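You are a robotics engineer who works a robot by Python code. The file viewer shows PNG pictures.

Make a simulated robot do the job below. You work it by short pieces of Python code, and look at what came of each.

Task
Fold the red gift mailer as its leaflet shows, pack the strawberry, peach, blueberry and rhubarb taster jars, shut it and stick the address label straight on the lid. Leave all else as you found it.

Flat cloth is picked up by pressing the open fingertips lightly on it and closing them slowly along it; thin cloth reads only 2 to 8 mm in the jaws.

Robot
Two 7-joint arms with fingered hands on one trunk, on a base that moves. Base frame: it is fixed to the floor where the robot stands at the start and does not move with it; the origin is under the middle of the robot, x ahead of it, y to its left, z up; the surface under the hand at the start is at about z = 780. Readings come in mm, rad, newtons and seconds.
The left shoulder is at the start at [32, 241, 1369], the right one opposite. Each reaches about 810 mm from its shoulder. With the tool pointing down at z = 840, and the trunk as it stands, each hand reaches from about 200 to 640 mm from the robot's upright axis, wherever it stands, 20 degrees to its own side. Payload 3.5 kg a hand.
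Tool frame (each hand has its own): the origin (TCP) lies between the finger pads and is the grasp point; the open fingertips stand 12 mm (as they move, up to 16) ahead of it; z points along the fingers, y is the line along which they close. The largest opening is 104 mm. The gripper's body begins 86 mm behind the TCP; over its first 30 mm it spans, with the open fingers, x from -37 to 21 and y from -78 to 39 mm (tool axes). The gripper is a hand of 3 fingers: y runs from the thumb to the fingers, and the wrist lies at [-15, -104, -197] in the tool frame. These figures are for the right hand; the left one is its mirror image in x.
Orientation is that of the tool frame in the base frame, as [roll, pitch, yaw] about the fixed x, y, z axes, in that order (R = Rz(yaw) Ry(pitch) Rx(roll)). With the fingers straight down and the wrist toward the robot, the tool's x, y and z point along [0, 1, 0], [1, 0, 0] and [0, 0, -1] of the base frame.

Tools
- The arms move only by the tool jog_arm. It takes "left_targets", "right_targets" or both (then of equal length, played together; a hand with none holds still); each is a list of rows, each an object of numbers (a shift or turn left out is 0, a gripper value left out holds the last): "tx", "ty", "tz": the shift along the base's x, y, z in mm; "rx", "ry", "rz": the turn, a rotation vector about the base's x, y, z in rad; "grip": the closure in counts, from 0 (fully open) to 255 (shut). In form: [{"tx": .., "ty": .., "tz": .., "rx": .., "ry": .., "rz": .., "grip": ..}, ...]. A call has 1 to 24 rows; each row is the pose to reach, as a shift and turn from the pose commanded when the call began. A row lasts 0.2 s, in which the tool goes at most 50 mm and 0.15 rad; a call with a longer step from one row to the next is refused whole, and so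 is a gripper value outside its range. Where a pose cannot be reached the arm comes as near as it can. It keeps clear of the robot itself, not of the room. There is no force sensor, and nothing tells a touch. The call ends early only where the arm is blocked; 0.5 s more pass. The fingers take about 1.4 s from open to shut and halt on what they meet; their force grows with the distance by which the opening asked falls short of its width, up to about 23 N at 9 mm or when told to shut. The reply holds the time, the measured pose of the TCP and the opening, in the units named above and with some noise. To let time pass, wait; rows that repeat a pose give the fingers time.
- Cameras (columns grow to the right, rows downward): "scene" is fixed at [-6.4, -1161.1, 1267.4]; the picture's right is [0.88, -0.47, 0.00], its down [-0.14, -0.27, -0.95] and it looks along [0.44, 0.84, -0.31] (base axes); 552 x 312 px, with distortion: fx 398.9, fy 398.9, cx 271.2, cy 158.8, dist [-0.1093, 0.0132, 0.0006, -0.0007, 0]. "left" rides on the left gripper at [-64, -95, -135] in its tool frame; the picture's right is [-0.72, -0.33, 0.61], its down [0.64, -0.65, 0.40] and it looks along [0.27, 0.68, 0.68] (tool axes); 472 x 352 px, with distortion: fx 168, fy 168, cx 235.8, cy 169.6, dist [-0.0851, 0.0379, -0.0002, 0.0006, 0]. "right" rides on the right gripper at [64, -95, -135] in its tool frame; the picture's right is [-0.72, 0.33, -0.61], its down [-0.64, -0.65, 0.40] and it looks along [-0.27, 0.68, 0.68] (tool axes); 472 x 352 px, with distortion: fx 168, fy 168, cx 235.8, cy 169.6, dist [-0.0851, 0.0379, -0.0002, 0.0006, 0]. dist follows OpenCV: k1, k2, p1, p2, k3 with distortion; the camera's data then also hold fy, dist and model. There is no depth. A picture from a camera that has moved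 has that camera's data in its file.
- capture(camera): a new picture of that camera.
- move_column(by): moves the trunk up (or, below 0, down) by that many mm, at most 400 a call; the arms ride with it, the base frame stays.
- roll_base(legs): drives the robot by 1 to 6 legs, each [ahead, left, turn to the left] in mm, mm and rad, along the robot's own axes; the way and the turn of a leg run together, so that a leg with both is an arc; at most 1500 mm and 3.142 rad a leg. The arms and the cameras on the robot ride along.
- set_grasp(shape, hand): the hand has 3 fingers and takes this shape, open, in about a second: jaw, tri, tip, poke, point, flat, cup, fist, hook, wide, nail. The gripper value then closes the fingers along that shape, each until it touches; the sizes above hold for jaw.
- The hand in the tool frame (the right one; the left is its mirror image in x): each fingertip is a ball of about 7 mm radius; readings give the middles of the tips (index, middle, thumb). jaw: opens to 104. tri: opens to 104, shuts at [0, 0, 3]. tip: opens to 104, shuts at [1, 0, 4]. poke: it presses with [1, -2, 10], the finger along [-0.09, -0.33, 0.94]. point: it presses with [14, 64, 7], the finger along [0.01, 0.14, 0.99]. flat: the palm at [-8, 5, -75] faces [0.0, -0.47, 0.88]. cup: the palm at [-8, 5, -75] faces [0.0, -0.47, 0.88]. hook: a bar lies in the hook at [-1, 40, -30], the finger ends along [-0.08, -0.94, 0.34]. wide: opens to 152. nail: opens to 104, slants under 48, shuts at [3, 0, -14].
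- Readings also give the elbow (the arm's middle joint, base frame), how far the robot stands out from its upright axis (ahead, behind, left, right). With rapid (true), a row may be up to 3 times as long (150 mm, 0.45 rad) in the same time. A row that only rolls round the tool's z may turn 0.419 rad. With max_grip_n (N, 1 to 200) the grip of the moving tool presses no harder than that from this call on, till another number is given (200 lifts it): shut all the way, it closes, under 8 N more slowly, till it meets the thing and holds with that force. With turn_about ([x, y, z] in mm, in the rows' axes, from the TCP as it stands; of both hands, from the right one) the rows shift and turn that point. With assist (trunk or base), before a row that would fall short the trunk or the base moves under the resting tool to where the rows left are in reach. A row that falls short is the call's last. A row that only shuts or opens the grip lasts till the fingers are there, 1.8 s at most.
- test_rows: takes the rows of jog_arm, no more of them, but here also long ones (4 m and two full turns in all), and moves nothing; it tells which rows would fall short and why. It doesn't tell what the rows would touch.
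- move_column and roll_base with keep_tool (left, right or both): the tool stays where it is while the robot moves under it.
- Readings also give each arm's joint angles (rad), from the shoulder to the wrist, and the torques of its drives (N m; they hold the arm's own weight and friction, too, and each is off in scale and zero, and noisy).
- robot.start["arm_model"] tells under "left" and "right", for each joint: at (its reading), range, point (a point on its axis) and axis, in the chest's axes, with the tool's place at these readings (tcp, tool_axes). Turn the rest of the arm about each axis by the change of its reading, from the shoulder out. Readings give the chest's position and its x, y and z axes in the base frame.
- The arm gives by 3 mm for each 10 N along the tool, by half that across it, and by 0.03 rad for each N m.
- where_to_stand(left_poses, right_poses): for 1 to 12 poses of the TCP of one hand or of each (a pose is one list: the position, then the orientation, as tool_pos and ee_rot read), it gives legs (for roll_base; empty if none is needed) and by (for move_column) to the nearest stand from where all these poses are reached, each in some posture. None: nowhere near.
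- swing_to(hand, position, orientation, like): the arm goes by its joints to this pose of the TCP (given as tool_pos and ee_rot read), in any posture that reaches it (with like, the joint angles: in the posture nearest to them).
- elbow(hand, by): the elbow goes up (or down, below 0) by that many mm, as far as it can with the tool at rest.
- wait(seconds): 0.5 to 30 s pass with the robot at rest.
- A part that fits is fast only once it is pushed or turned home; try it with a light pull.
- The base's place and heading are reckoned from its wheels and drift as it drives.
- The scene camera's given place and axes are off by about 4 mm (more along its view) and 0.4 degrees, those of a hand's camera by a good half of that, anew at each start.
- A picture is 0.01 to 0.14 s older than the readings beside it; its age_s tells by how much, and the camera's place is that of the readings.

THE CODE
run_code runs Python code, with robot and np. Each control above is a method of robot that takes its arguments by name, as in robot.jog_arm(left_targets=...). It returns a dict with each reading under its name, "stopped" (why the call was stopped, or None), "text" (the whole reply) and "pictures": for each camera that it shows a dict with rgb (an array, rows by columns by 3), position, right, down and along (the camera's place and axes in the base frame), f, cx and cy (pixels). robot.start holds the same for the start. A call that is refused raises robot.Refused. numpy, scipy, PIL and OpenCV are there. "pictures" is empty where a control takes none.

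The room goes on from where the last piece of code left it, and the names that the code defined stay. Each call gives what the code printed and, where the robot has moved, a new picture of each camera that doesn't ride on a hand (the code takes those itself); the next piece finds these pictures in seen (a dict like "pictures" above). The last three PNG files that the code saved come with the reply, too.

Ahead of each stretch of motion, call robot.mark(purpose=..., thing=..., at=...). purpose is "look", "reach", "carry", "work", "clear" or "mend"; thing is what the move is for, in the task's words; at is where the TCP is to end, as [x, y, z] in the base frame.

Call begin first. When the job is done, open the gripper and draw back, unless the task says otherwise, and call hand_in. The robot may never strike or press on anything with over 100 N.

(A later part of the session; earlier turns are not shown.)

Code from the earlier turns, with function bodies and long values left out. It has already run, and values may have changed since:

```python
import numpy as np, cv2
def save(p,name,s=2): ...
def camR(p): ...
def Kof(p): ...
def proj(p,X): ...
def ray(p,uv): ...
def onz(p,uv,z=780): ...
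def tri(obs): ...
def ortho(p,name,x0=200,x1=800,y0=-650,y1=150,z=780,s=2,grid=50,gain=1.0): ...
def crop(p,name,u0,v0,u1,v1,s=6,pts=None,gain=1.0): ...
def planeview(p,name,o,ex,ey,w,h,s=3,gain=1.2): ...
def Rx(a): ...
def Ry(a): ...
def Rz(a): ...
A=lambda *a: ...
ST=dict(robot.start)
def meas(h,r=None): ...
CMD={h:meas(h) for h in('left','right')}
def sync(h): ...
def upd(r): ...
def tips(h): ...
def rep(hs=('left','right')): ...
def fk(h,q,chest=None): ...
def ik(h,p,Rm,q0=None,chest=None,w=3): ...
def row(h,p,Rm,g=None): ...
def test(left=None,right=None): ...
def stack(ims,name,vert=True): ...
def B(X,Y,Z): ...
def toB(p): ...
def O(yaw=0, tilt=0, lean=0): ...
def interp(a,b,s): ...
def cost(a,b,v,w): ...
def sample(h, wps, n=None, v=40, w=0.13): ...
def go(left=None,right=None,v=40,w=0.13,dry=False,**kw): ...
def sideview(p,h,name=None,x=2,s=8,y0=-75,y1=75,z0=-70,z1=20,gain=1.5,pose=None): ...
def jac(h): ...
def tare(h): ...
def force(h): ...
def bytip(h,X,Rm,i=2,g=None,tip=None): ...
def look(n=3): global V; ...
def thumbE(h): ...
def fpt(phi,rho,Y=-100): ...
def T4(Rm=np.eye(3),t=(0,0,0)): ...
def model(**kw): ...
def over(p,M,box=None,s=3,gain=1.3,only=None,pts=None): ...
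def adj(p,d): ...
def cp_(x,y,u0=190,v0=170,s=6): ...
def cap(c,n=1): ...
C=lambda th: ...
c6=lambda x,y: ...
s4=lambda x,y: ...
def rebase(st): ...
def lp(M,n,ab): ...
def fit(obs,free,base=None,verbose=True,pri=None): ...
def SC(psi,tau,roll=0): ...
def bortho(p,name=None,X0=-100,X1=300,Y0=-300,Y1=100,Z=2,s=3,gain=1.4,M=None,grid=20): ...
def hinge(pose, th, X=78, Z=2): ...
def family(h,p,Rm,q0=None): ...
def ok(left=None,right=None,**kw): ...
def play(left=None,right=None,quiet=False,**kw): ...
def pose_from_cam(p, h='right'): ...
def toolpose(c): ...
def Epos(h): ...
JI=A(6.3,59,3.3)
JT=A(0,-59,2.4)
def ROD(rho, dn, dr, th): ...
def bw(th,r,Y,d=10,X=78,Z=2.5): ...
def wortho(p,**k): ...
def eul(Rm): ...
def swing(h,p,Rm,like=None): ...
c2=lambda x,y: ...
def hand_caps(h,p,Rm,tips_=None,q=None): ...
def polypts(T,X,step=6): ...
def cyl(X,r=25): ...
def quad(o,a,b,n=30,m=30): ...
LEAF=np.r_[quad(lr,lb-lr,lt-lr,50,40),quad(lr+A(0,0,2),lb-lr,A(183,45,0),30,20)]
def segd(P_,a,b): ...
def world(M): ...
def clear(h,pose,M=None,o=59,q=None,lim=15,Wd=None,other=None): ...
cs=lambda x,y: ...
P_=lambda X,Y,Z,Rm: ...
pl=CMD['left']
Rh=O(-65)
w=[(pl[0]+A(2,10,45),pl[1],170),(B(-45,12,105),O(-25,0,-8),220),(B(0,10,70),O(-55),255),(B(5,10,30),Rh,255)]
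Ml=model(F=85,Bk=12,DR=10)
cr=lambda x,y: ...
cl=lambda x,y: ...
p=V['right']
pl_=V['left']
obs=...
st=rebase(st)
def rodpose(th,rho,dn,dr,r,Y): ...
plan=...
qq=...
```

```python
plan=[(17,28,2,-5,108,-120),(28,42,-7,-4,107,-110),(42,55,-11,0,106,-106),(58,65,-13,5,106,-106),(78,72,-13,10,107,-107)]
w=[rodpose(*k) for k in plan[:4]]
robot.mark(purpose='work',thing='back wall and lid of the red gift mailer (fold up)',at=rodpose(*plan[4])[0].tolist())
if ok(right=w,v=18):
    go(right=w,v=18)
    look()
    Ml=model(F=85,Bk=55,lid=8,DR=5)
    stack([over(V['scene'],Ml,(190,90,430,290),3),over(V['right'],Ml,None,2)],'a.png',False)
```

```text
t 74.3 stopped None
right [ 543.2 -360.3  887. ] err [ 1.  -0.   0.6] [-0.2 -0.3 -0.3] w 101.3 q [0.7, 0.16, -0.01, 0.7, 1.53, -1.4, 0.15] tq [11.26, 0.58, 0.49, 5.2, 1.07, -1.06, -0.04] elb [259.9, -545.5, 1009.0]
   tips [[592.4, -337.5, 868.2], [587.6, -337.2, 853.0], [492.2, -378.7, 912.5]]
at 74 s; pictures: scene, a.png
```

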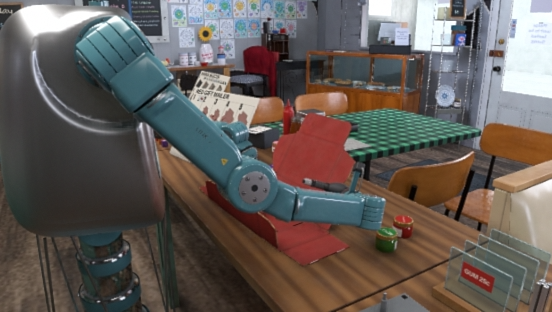

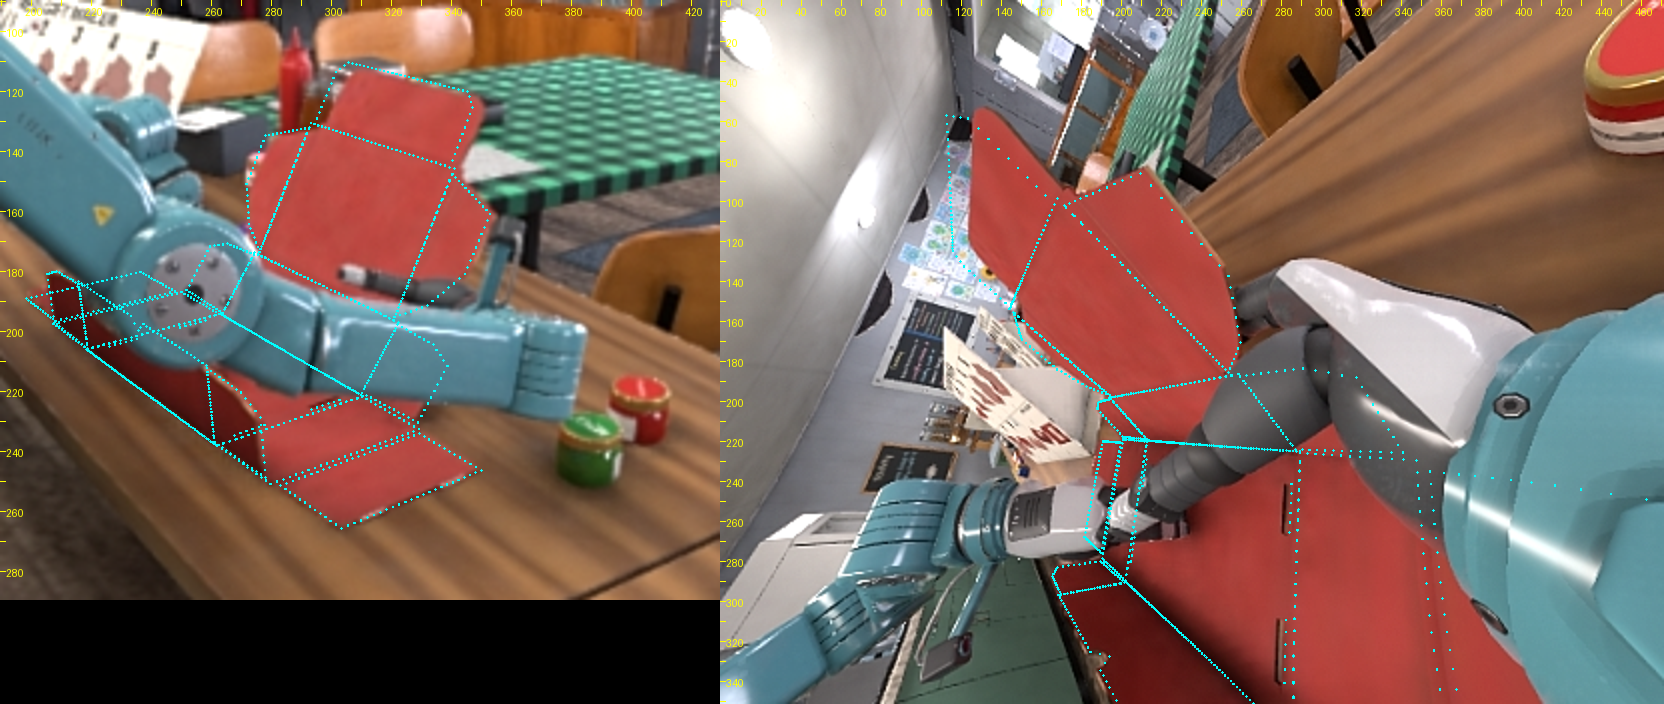

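```python
Wo=world(model(F=85,Bk=133,lid=8))
for k in('base','SL','IL','SR','IR'): Wo.pop(k)
import itertools
res=[]
keys=['F','FL','Bk','BL','lid','DL','tuck']; PP=np.concatenate([Wo[k][::2] for k in keys]+[LEAF[::4]])
for X,Y,yaw,tilt,lean in itertools.product((-45,-25),(60,90),(-110,-90,-60,-30),(0,15,30),(0,-20,20,-40,40)):
    Rm=O(yaw,tilt,lean); p=B(X,Y,12)-Rm@A(0,0,3)
    Cs=hand_caps('left',p,Rm,6)
    d=min(min(segd(PP,a,b)-r_-1.5 for n,a,b,r_ in Cs), min(min(a[2],b[2])-r_-783 for n,a,b,r_ in Cs if 'tip' not in n and n not in('idx','mid','thumb')))
    res.append((round(d),X,Y,yaw,tilt,lean))
print(sorted(res)[::-1][:6])
for Y,lean in((225,-15),(215,-20),(200,-25)):
    Rm=O(-7,0,lean); p=B(-5,Y,13)-Rm@A(0,0,3); qq,e,_=ik('left',p,Rm,w=.5); print(Y,lean,round(e,1),np.round(qq,2).tolist(),clear('left',(p,Rm),Wd=Wo,q=qq,lim=25))
```

```text
[(-8, -25, 90, -110, 30, 40), (-9, -45, 90, -30, 30, 20), (-9, -45, 90, -60, 15, 40), (-9, -45, 60, -30, 15, 40), (-9, -45, 60, -60, 30, 40), (-10, -25, 90, -30, 0, -40)]
225 -15 0.0 [-0.08, 0.65, -0.28, 2.05, 0.42, -0.95, 0.62] {'midtip/table': 3, 'thumbtip/table': 7, 'idxtip/table': 8, 'mid/table': 15, 'idxtip/BL': 19, 'idx/BL': 20, 'thumb/table': 22, 'idx/table': 22}
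215 -20 0.0 [-0.09, 0.65, -0.27, 2.02, 0.51, -0.88, 0.6] {'midtip/table': 2, 'thumbtip/table': 7, 'idxtip/table': 9, 'idxtip/BL': 9, 'idx/BL': 12, 'mid/table': 14, 'idxprox/BL': 21, 'thumb/table': 22, 'idx/table': 22, 'midtip/BL': 25}
200 -25 0.0 [-0.08, 0.64, -0.28, 1.99, 0.59, -0.82, 0.59] {'idxtip/BL': -2, 'idx/BL': -2, 'midtip/table': 1, 'thumbtip/table': 7, 'idxtip/table': 9, 'idxprox/BL': 10, 'midtip/BL': 10, 'mid/BL': 11, 'mid/table': 13, 'thumbtip/FL': 17, 'thumb/table': 21, 'idx/table': 22}
at 74 s; pictures: none, as the robot has not moved
```

```python
plan=[(58,65,-13,5,106,-106),(76,72,-13,10,107,-107),(90,77,-12,12,108,-110),(105,82,-8,16,112,-113),(120,82,-2,20,118,-117),(133,80,6,22,124,-120)]
w=[rodpose(*k) for k in plan[1:3]]
go(right=w,v=20); look(); V1=V
go(right=[rodpose(*plan[1]),rodpose(*plan[0]),rodpose(52,62,-13,3,106,-106)],v=25,quiet=True); look()
Ml=model(F=85,Bk=88,lid=8,DR=5); M2=model(F=85,Bk=52,lid=0,DR=0)
stack([over(V1['scene'],Ml,(190,90,430,290),3),over(V1['right'],Ml,None,2)],'a.png',False)
stack([over(V['scene'],M2,(190,90,430,290),3),over(V['right'],M2,None,2)],'b.png',False)
```

```text
t 75.5 stopped None
right [ 483.2 -368.3  901.3] err [-1.4 -0.5  0.6] [-0.  0. -0.] w 101.0 q [0.35, 0.23, -0.01, 1.39, 1.44, -1.32, 0.26] tq [9.01, 1.97, 1.87, 5.14, 1.13, -0.27, -0.07] elb [167.6, -568.9, 959.8]
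   tips [[529.3, -348.4, 892.1], [535.0, -350.7, 875.4], [427.1, -382.7, 916.8]]
at 77 s; pictures: scene, a.png, b.png
```

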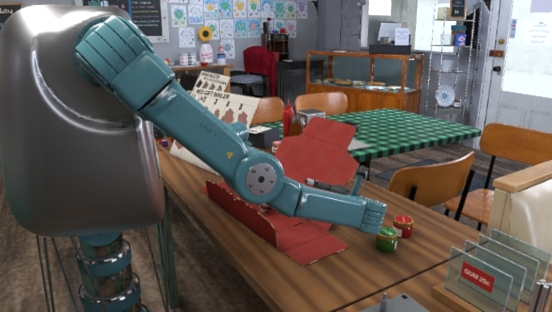

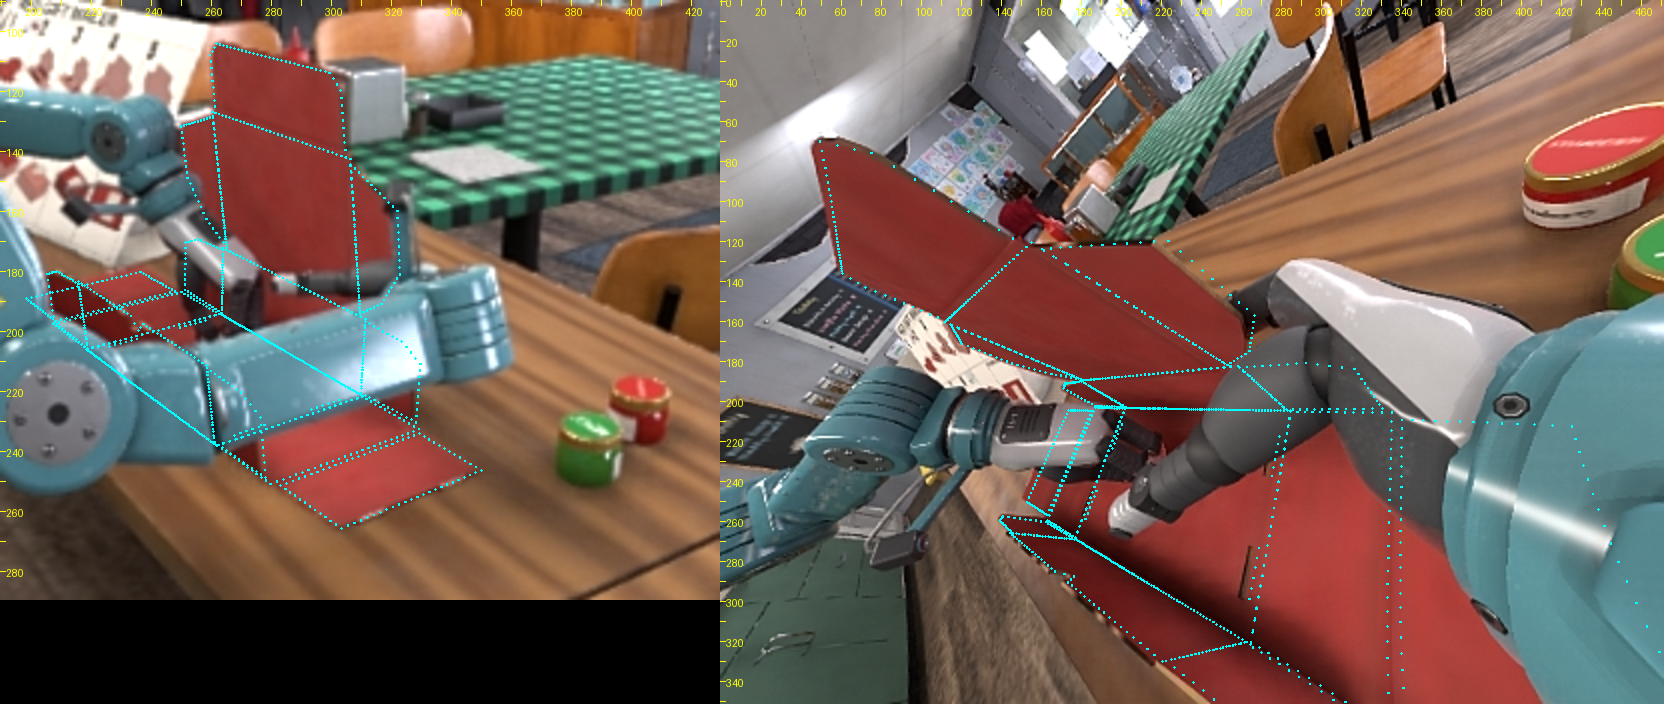

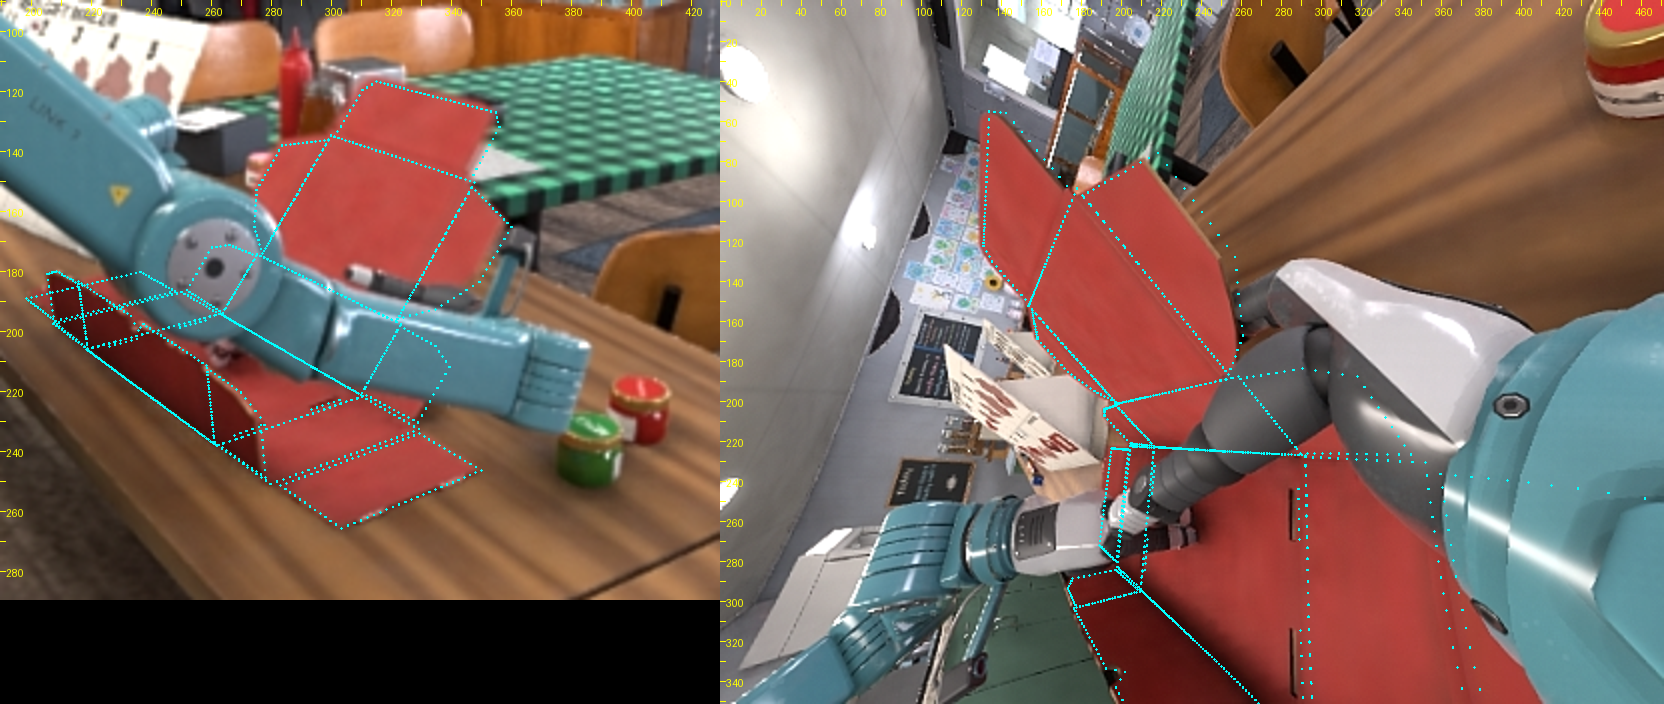

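```python
Rh2=O(-5,1.8,-12)
hp=lambda z:(B(-3,222,z)-Rh2@A(0,0,3),Rh2,0)
w=[(B(5,14,35),O(-62),255),(B(5,110,75),O(-40,0,-5),140),(B(0,205,60),O(-12,1,-10),20),hp(24)]
Wd=world(M2)
for x in w: print(clear('left',x,Wd=Wd,o=59-53*x[2]/255,lim=12))
robot.mark(purpose='reach',thing='left side panel of the red gift mailer (hold it)',at=hp(5)[0].tolist())
if ok(left=w):
    go(left=w,v=35); go(left=[hp(17)],quiet=True); tare('left'); print(toB(tips('left')))
    go(left=[hp(5)],v=6); print(force('left'),ST['left_fingertips'],toB(tips('left')))
```

```text
{}
{}
{}
{}
t 79.5 stopped None
left [408.6 -29.  807.3] err [ 0.6 -0.6  0.4] [-0.2  0.1  0.2] w 84.2 q [0.07, 0.86, -0.58, 2.11, 0.24, -0.94, 1.03] tq [5.08, 4.88, 3.71, 3.88, -0.35, 0.5, -0.05] elb [83.5, 203.1, 1029.5]
   tips [[460.1, -34.5, 805.4], [458.1, -17.4, 803.0], [358.1, -31.3, 803.1]]
[[ 56.6 209.9  20.1]
 [ 59.5 225.5  15. ]
 [-59.8 225.3  15.9]]
t 81.1 stopped None
left [410.2 -31.4 792.9] err [ 2.2 -3.   5. ] [ 0.  -1.   0.2] w 96.3 q [0.05, 0.84, -0.58, 2.06, 0.19, -0.89, 1.02] tq [1.12, 4.19, 1.5, 0.5, 0.3, -0.36, -0.07] elb [80.4, 196.1, 1022.2]
   tips [[468.6, -35.1, 794.3], [467.5, -18.9, 790.6], [349.3, -33.6, 788.4]]
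[-0.   1.  10.3] [[-5.6, 58.2, 2.6], [11.1, 57.6, 2.9], [0.5, -61.1, 1.5]] [[ 56.3 208.4  14.3]
 [ 57.3 224.7  10.6]
 [-61.9 224.7   8.4]]
at 81 s; pictures: scene
```

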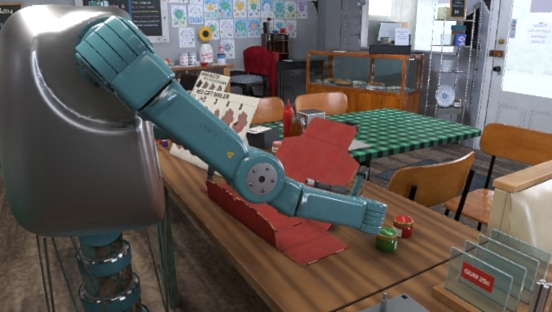

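```python
Rh2=O(-5,2.6,-12)
go(left=[hp(1.5)],v=6); print(force('left'),ST['left_fingertips'])
robot.mark(purpose='work',thing='back wall and lid of the red gift mailer (overfold)',at=rodpose(*plan[-1])[0].tolist())
go(right=[rodpose(*k) for k in plan[0:4]]+[rodpose(113,82,-5,18,115,-115)],v=22); look()
Ml=model(F=85,Bk=110,lid=10,DR=5)
stack([over(V['scene'],Ml,(190,90,430,290),3),over(V['right'],Ml,None,2)],'a.png',False)
over(V['left'],Ml,None,2).save('b.png')
```

```text
t 84.0 stopped None
left [410.2 -30.  793.4] err [ 2.3 -1.6  9. ] [0.1 0.  0.1] w 93.0 q [0.06, 0.84, -0.58, 2.06, 0.2, -0.9, 1.02] tq [-0.26, 4.77, -0.55, -1.43, 0.32, -0.6, -0.27] elb [83.4, 194.0, 1021.9]
   tips [[468.6, -33.8, 794.6], [471.1, -18.5, 789.1], [351.6, -32.6, 789.5]]
[-0.6  1.  16.5] [[-5.6, 58.2, 2.6], [10.4, 61.0, 5.0], [-0.1, -58.8, 1.3]]
t 85.8 stopped None
right [ 436.1 -365.4  897. ] err [ 0.3 -0.4  1.4] [ 0.1 -0.1 -0.2] w 101.0 q [0.0, 0.21, 0.03, 1.83, 1.28, -1.05, 0.33] tq [4.99, 1.73, 1.03, 5.34, 1.03, -0.23, -0.08] elb [67.5, -563.8, 941.8]
   tips [[492.4, -358.6, 894.5], [493.8, -363.4, 877.8], [376.6, -365.2, 905.0]]
at 87 s; pictures: scene, a.png, b.png
```

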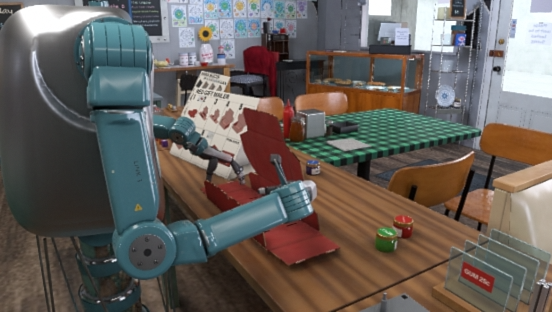

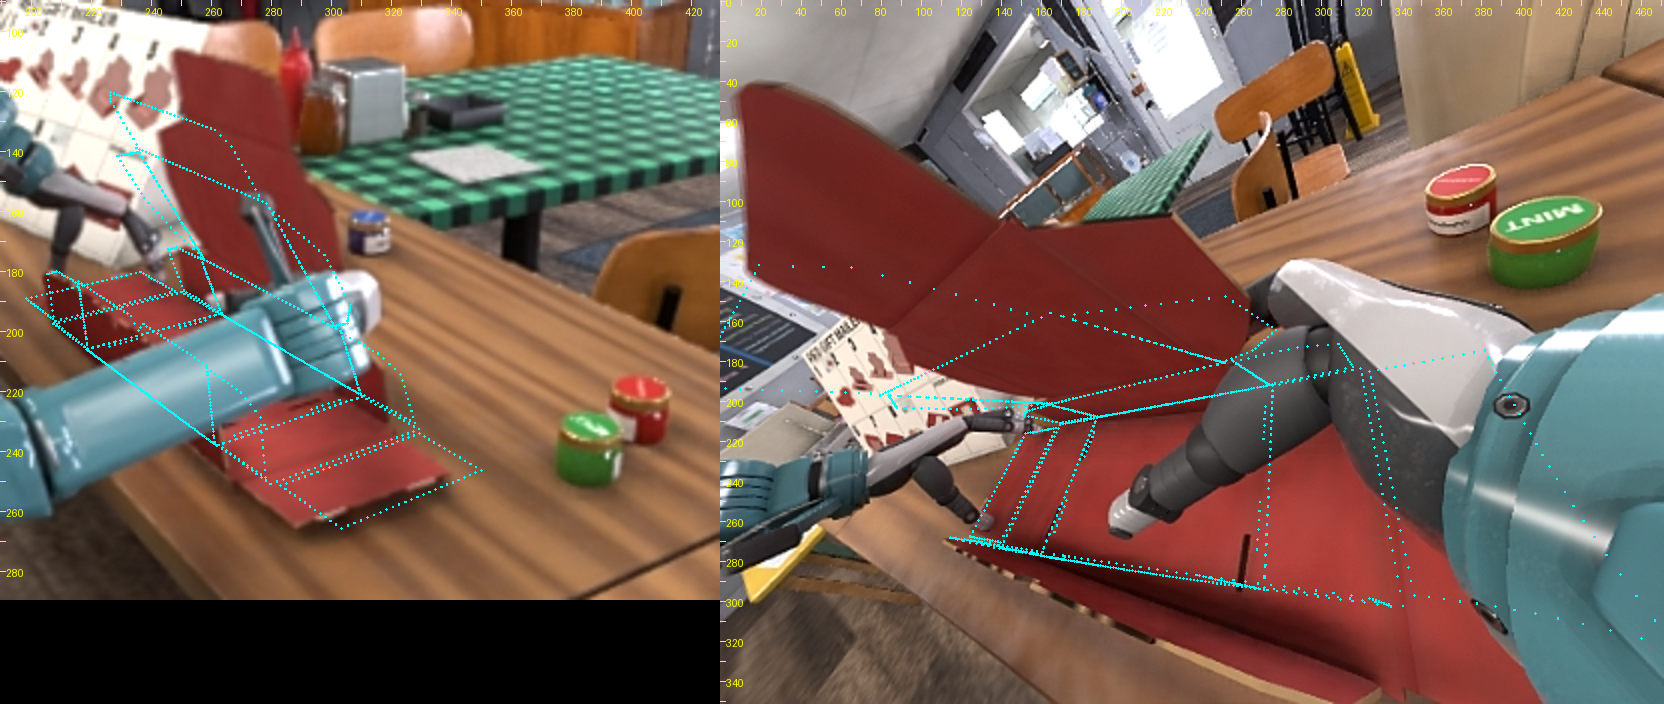

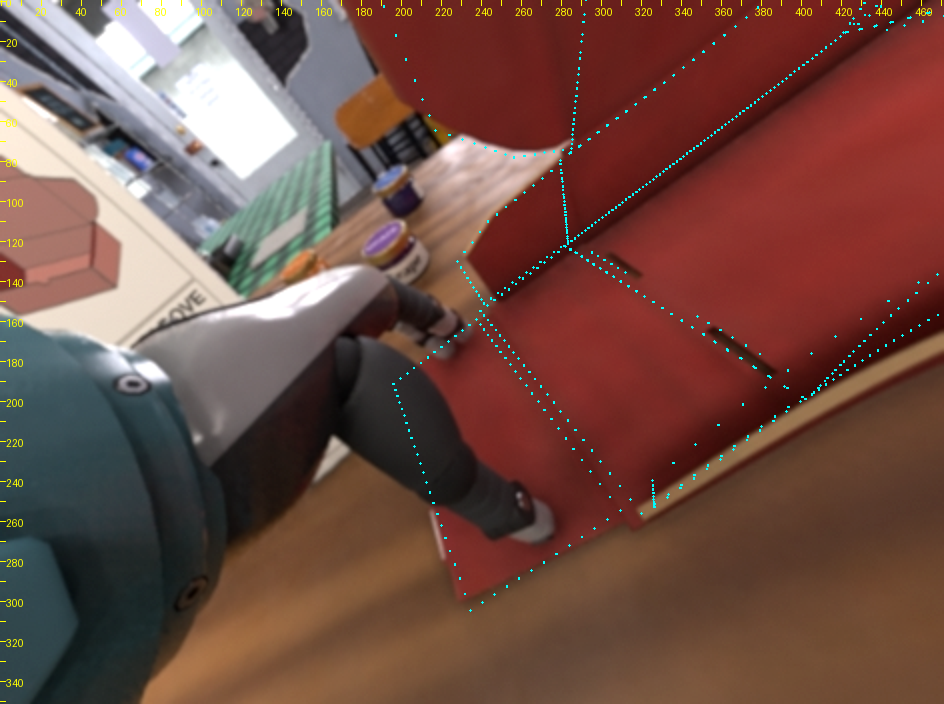

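```python
cr=lambda x,y:cp_(x-720,y,0,0,2); cl=lambda x,y:cp_(x,y,0,0,2); cs=lambda x,y:cp_(x,y,190,90,3); p=V['right']; pl_=V['left']; s_=V['scene']
obs=[(p,'base',(-25,-109.7,.5),cr(1247,535)),(p,'base',(-56,-109.7,.5),cr(1241,590)),(p,'DR',(119,-64),cr(1172,214)),(p,'lid',(147,-103),cr(1003,220)),(p,'tuck',(68,-90),cr(748,85)),
 (pl_,'base',(56,109.7,.5),cl(611,256)),(pl_,'base',(25,109.7,.5),cl(642,275)),(pl_,'base',(-25,109.7,.5),cl(710,328)),(pl_,'base',(-56,109.7,.5),cl(774,376)),(pl_,'IL',(-71,74),cl(460,601)),(pl_,'Bk',(73,113),cl(565,150)),
 (s_,'IR',(-71,-74),cs(296,526)),(s_,'IR',(71,-74),cs(451,477)),(s_,'tuck',(68,92),cs(176,51)),(s_,'lid',(147,106),cs(183,121))]
st=fit(obs,['x','y','z','yaw','roll','pitch','Bk','lid','DR','SL'],dict(F=85,Bk=97,lid=8,DR=5,yaw=-4,x=-10))
print(force('left'),force('right'),ST['left_fingertips'],ST['right_fingertips'],toB(tips('right')))
```

```text
{'F': 85, 'Bk': 100.7, 'lid': -1.5, 'DR': 5.0, 'yaw': -4.7, 'x': -17.8, 'y': -1.3, 'z': 4.8, 'roll': -2.7, 'pitch': -3.0, 'SL': 4.2} res [ 1.5  2.   1.1  2.2 -2.7 -0.9  1.6  3.9  2.1 -1.  -1.6 -3.9 -0.5 -0.9  1.1 -0.3 -0.3 -1.1  0.   0.4 -1.  -1.7 -1.3  0.1 -0.3 -3.9 -5.2  0.3 -4.1 -1.1]
[-0.1 -0.9 16.4] [ 32.6   7.6 -12.6] [[-5.6, 58.2, 2.6], [10.4, 58.9, 4.0], [1.1, -60.2, 0.7]] [[6.6, 56.3, 3.0], [-10.5, 59.8, 3.7], [0.5, -60.0, 2.1]] [[  39.9 -115.5  114.5]
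 [  40.7 -120.4   97.8]
 [ -75.8 -107.7  125. ]]
at 87 s; pictures: none, as the robot has not moved
```

```python
pl=CMD['left']
go(left=[(pl[0]+A(0,0,-6),pl[1],0)],v=6); print(force('left'),ST['left_fingertips'])
st=rebase(st)
def bwinv(h='right',i=0):
    q=toB(tips(h)[i]); return np.degrees(np.arctan2(q[2]-2.5,q[0]-78)),np.hypot(q[2]-2.5,q[0]-78),q[1]
print(bwinv())
w=[rodpose(110,82,-6,17,115,-113),rodpose(120,82,-2,20,119,-116)]
for x in w: print(clear('right',x,model(F=85,Bk=115,lid=8,DR=5),lim=5))
if ok(right=w): go(right=w,v=14)
look()
Ml=model(F=85,Bk=118,lid=8,DR=5)
stack([over(V['scene'],Ml,(190,90,430,290),3),over(V['right'],Ml,None,2)],'a.png',False)
```

```text
t 89.4 stopped None
left [411.7 -29.7 793.6] err [ 3.8 -1.3 15.2] [ 0.  -0.1 -0.7] w 92.4 q [0.06, 0.84, -0.59, 2.05, 0.21, -0.88, 1.01] tq [-3.27, 4.15, -2.74, -4.76, 0.74, -1.56, -0.18] elb [83.8, 200.5, 1023.3]
   tips [[470.0, -34.3, 795.0], [469.2, -18.6, 790.2], [352.1, -32.9, 789.9]]
[-3.6  2.4 28.4] [[-5.6, 58.2, 2.6], [10.8, 57.5, 4.0], [-1.5, -59.8, 1.2]]
{'c': array([ 421. , -252.4,  780. ]), 'a': 2.4000000000000004}
(np.float64(99.39142153760876), np.float64(113.66858892685305), np.float64(-107.6149872209808))
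{}
{'idxprox/DR': -10, 'midtip/DR': -7, 'idx/DR': -5, 'mid/DR': -5, 'midprox/DR': -3, 'idxtip/DR': -2, 'idxtip/lid': 3}
t 91.1 stopped None
right [ 392.7 -365.   892.6] err [-1.  -1.3  0.1] [ 0.2 -0.4 -0.1] w 100.4 q [-0.26, 0.2, 0.0, 2.04, 1.19, -0.8, 0.39] tq [1.97, 1.69, 0.85, 5.33, 0.72, 0.04, -0.02] elb [-11.2, -558.4, 951.5]
   tips [[442.4, -365.1, 890.7], [451.3, -372.5, 873.6], [334.4, -353.7, 898.5]]
at 92 s; pictures: scene, a.png
```

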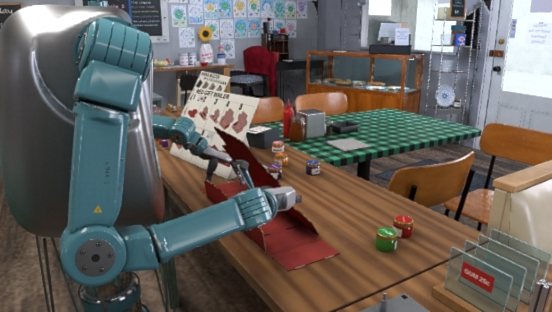

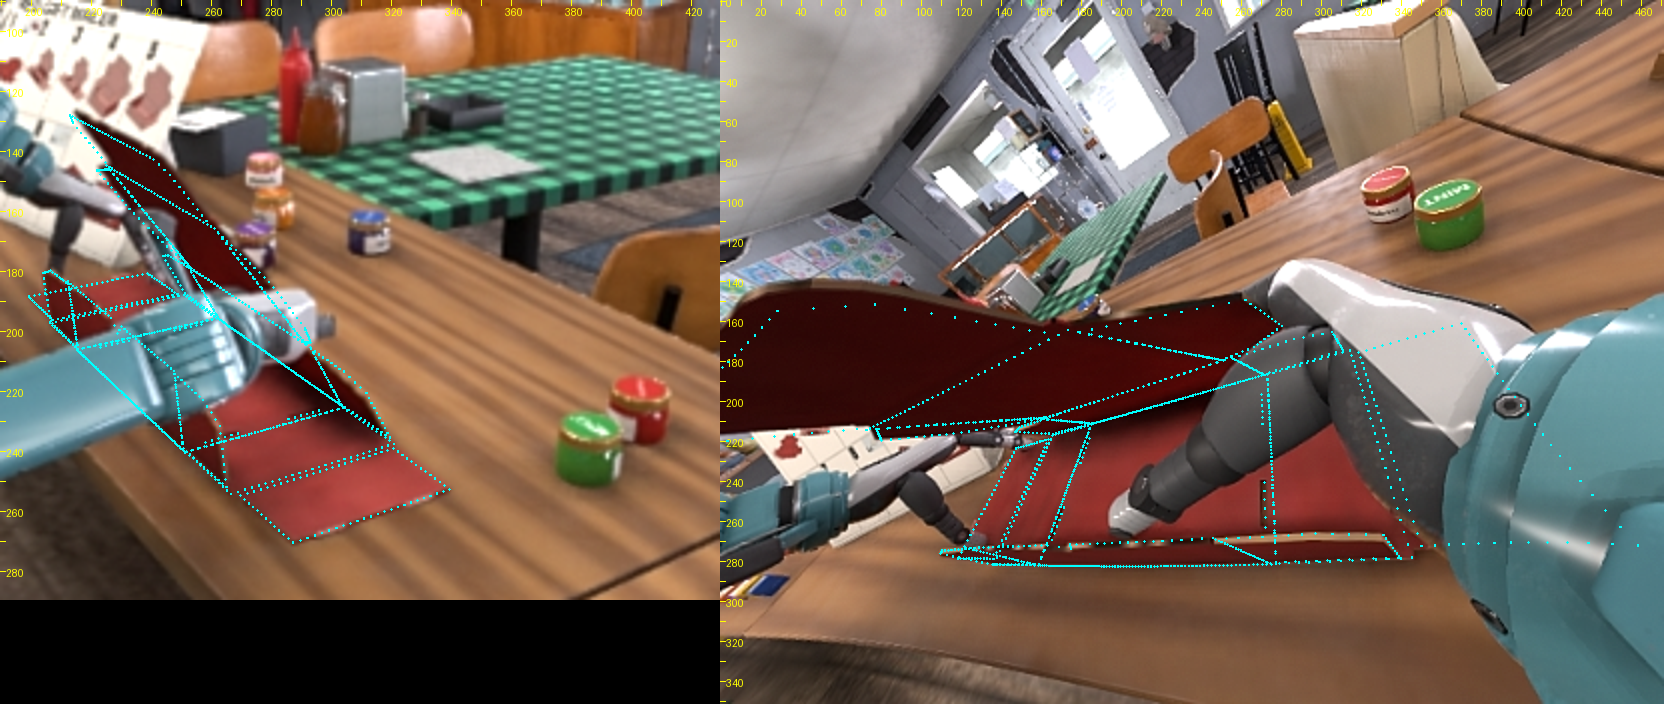

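```python
w=[rodpose(127,81,2,21,121,-118),rodpose(133.5,80,6,22,123,-119)]
print(clear('right',w[-1],model(F=85,Bk=131,lid=8,DR=8),lim=12),clear('left',meas('left'),model(F=85,Bk=131,lid=8,DR=8),lim=12))
if ok(right=w): go(right=w,v=14)
look(); V1=V
robot.mark(purpose='clear',thing='back wall and lid of the red gift mailer',at=rodpose(78,72,-10,10,112,-118)[0].tolist())
go(right=[rodpose(120,82,-2,20,119,-116),rodpose(105,82,-8,16,112,-113),rodpose(90,77,-12,12,108,-112),rodpose(78,72,-10,10,110,-116)],v=25)
look()
Ml=model(F=85,Bk=131,lid=8,DR=5); M2=model(F=85,Bk=87)
stack([over(V1['scene'],Ml,(190,90,430,290),3),over(V1['left'],Ml,None,2)],'a.png',False)
stack([over(V['scene'],M2,(190,90,430,290),3),over(V['right'],M2,None,2)],'b.png',False)
over(V['left'],M2,None,2).save('c.png')
```

```text
{'midprox/DR': -9, 'idxprox/DR': -8, 'midtip/DR': -7, 'mid/DR': -4, 'idx/DR': 1, 'palm/DR': 2, 'idxtip/DR': 4, 'midtip/lid': 6, 'idxtip/lid': 9} {'thumbtip/IL': -1, 'midtip/IL': 1, 'thumbtip/table': 2, 'midtip/table': 4, 'idxtip/IL': 5, 'idxtip/table': 9}
t 95.4 stopped None
right [ 367.4 -357.4  881.6] err [-1.6 -0.9  1.6] [ 0.1 -0.2 -0. ] w 103.4 q [-0.44, 0.2, -0.1, 2.05, 1.33, -0.45, 0.26] tq [-1.13, 0.13, -0.11, 5.57, 0.33, -0.3, 0.09] elb [-61.1, -554.6, 970.0]
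   tips [[423.4, -372.3, 880.9], [422.3, -374.2, 863.8], [311.4, -336.5, 888.9]]
t 98.2 stopped None
right [ 479.8 -379.3  902.8] err [-1.1  0.1  0.5] [ 0.1 -0.1  0.1] w 103.3 q [0.3, 0.41, -0.18, 1.46, 1.64, -1.09, 0.39] tq [8.65, 2.47, 3.06, 4.93, 0.9, 0.11, -0.04] elb [150.5, -611.4, 968.6]
   tips [[534.2, -364.3, 889.5], [530.2, -366.4, 872.8], [424.0, -389.2, 923.3]]
at 99 s; pictures: scene, a.png, b.png, c.png
```

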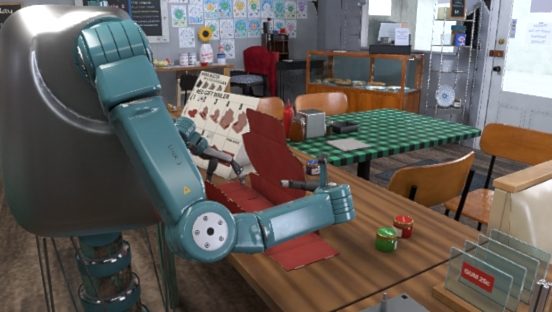

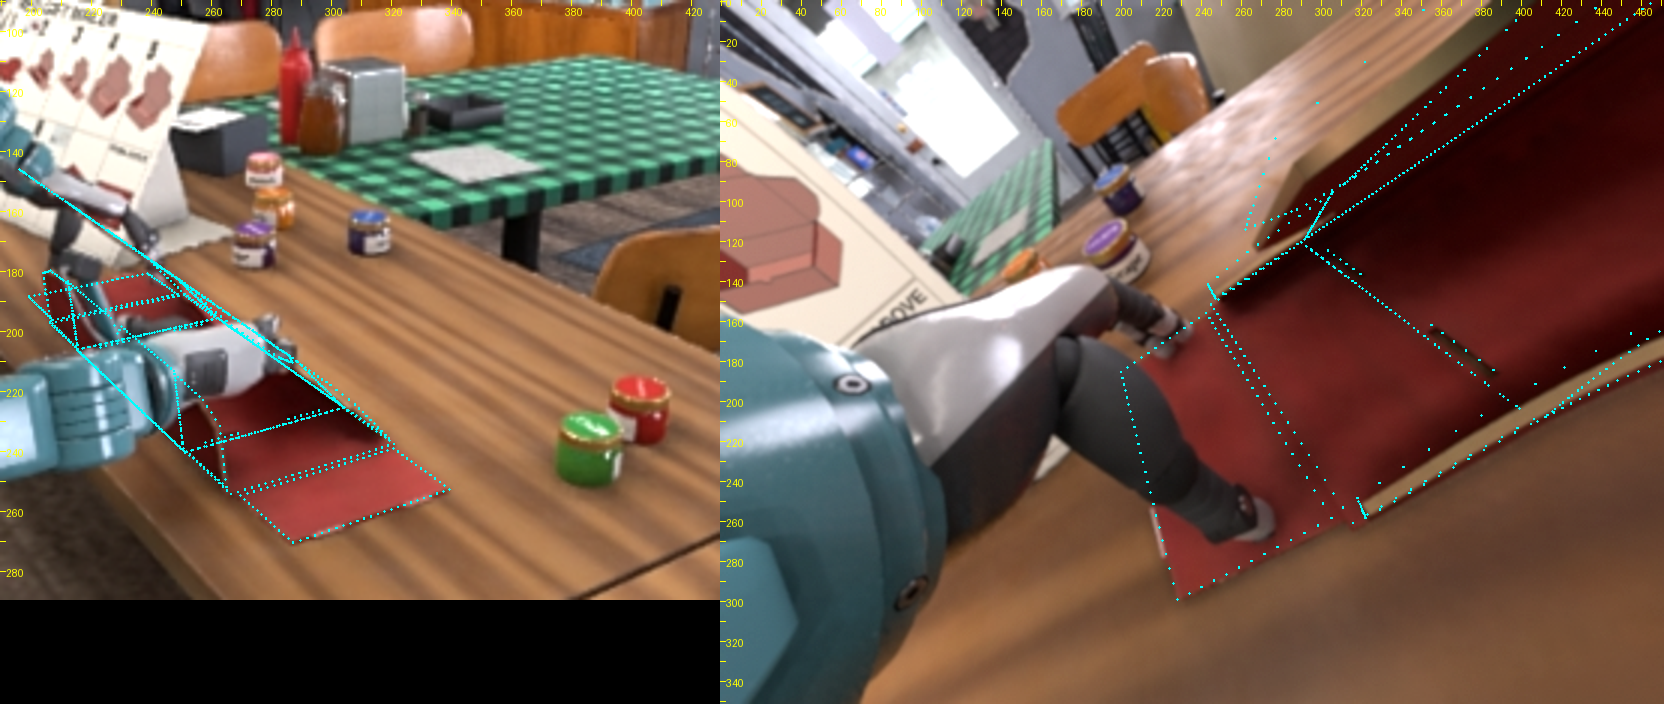

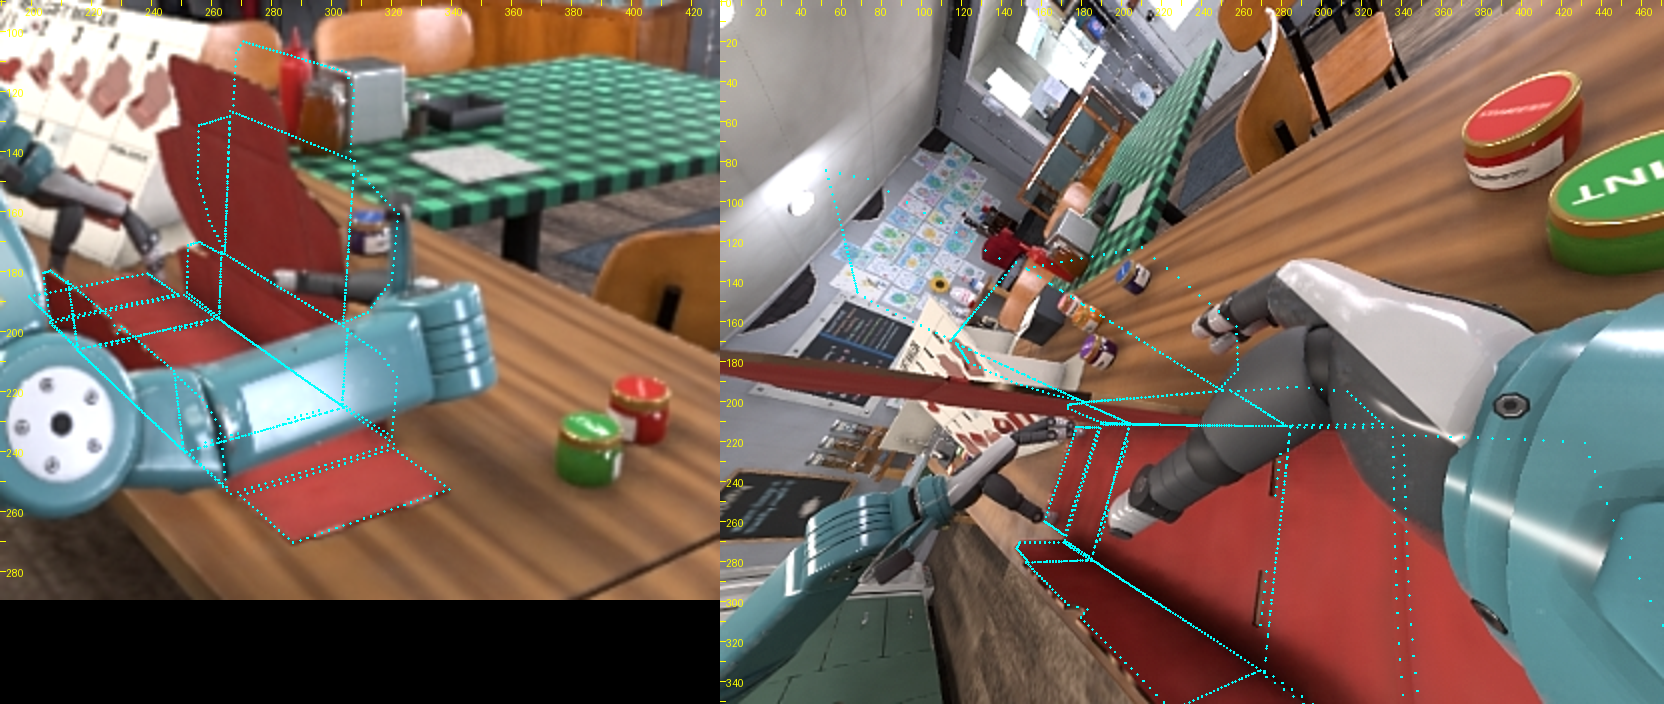

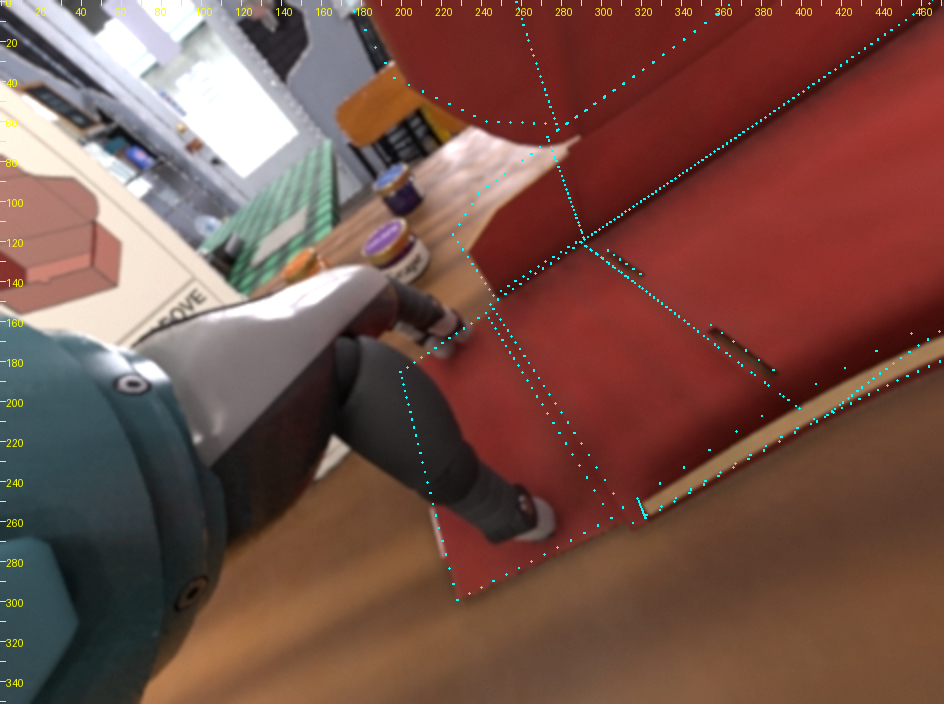

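```python
a=crop(V['scene'],None,235,100,330,215,7,gain=1.5); b=crop(V['right'],None,0,160,250,240,4,gain=1.5); stack([a,b],'a.png',False)
cl=lambda x,y:cp_(x,y,0,0,2); pl_=V['left']
fit([(pl_,'Bk',(73,113),cl(568,152)),(pl_,'BL',(58,73),cl(467,249)),(pl_,'BL',(69,48),cl(497,208))],['Bk','BL'],dict(Bk=100))
cl=lambda x,y:cp_(x-720,y,0,0,2); pl_=V1['left']
fit([(pl_,'DL',(119,64),cl(1298,163)),(pl_,'Bk',(73,113),cl(1299,233))],['Bk','lid'],dict(Bk=131,lid=5))
```

```text
{'Bk': 104.5, 'BL': 1.4} res [ 1.1 -1.7 -1.2  0.9 -0.9  0.9]
{'Bk': 136.7, 'lid': 1.0} res [ -1.3   0.9  21.2 -14.3]
at 99 s; pictures: a.png
```

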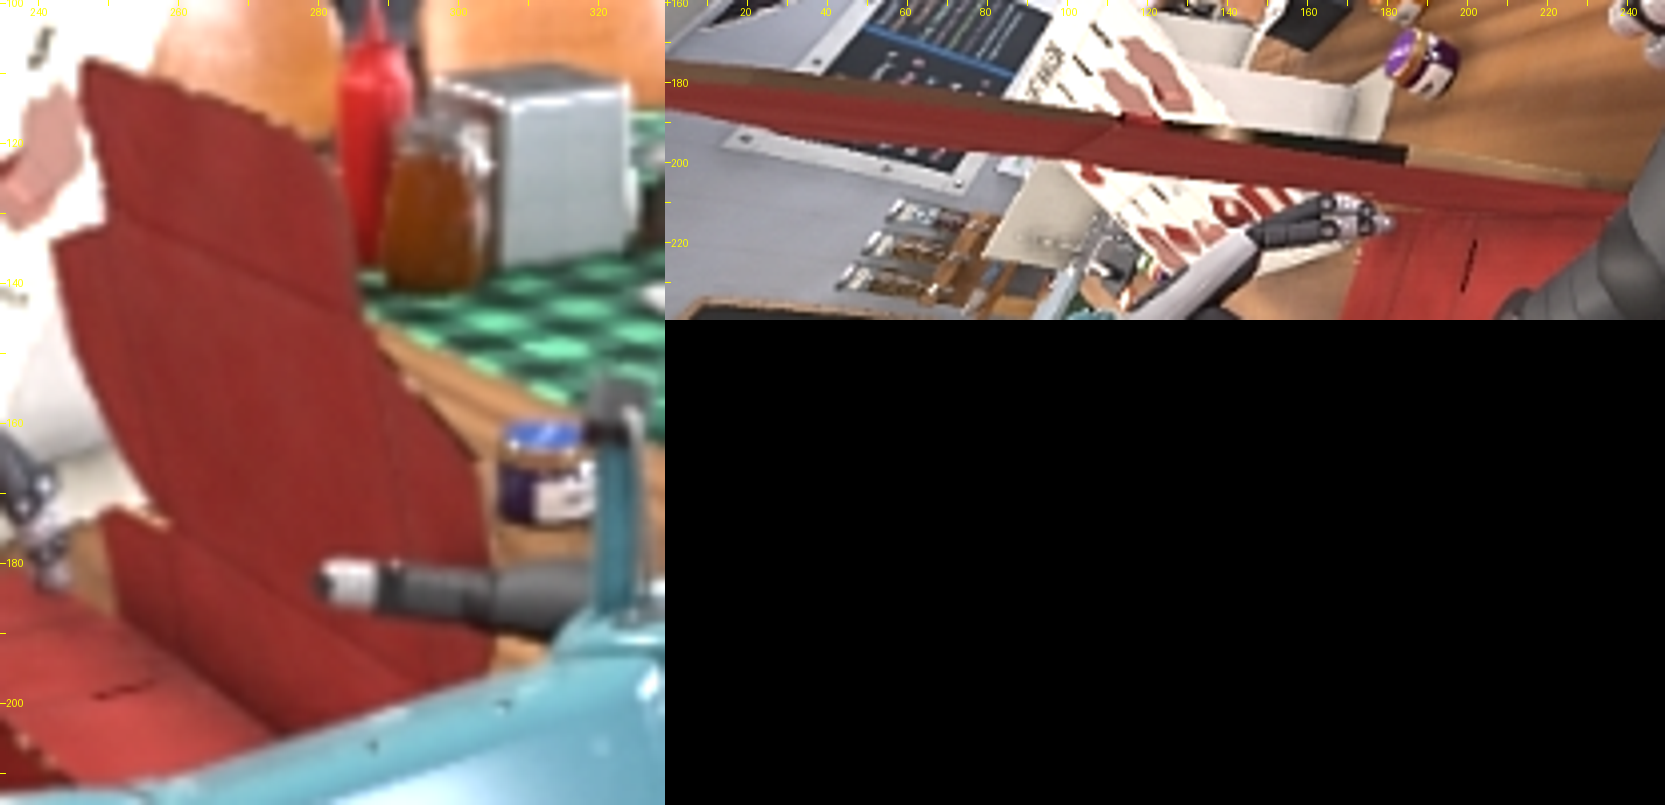

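```python
def thpose(th,rho=84,dn=10,dr=12,r=108,Y=-104):
    Rm=ROD(rho,dn,dr,90); return (bw(th,r,Y,d=-8)-Rm@JT,Rm,0)
for th in(108,90,72):
    ps=thpose(th); qq,e,_=ik('right',ps[0],ps[1],w=.5); print(th,round(e,1),clear('right',ps,model(F=85,Bk=min(th,104.5)),q=qq,lim=10))
w=[thpose(112),thpose(100),thpose(86),thpose(72)]
robot.mark(purpose='mend',thing='back wall of the red gift mailer (set it upright)',at=w[-1][0].tolist())
if ok(right=w):
    go(right=w,v=22); V1=look(1)
    go(right=[thpose(86),thpose(106)],v=25); look()
    stack([over(V1['scene'],model(F=85,Bk=72),(220,90,370,240),5),over(V['scene'],model(F=85,Bk=90),(220,90,370,240),5)],'a.png',False)
    over(V['left'],model(F=85,Bk=90),(180,0,340,120),5).save('b.png')
```

```text
108 0.0 {'thumbbase/DR': -11, 'thumb/DR': -7, 'thumbtip/DR': -1, 'thumbtip/lid': 4, 'thumb/lid': 8}
90 0.0 {'thumbbase/DR': -15, 'thumb/DR': -11, 'thumbtip/DR': -6, 'thumbtip/lid': -2, 'thumb/lid': 6}
72 0.0 {'thumbbase/DR': -13, 'thumb/DR': -8, 'thumbtip/DR': -4, 'thumbtip/lid': -1, 'thumb/lid': 6}
t 102.1 stopped None
right [ 586.6 -363.9  885. ] err [-0.3 -0.8  0.7] [ 0.2 -0.1  0.3] w 103.3 q [0.41, 0.22, -0.17, 1.22, 1.61, -0.7, 0.05] tq [9.53, 0.95, 1.87, 5.68, 0.58, 0.3, 0.04] elb [185.4, -558.2, 965.3]
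   tips [[644.3, -368.4, 887.1], [644.4, -370.7, 870.1], [527.4, -353.5, 889.3]]
t 103.6 stopped None
right [ 524.4 -367.1  879.9] err [ 0.7 -1.3 -0.8] [ 0.  -0.2 -0.1] w 103.3 q [0.18, 0.27, -0.16, 1.5, 1.57, -0.65, 0.13] tq [7.59, 1.25, 2.21, 5.5, 0.71, 0.11, 0.0] elb [120.3, -574.9, 949.5]
   tips [[582.1, -371.9, 882.1], [582.2, -374.3, 865.0], [465.3, -356.3, 884.1]]
at 105 s; pictures: scene, a.png, b.png
```

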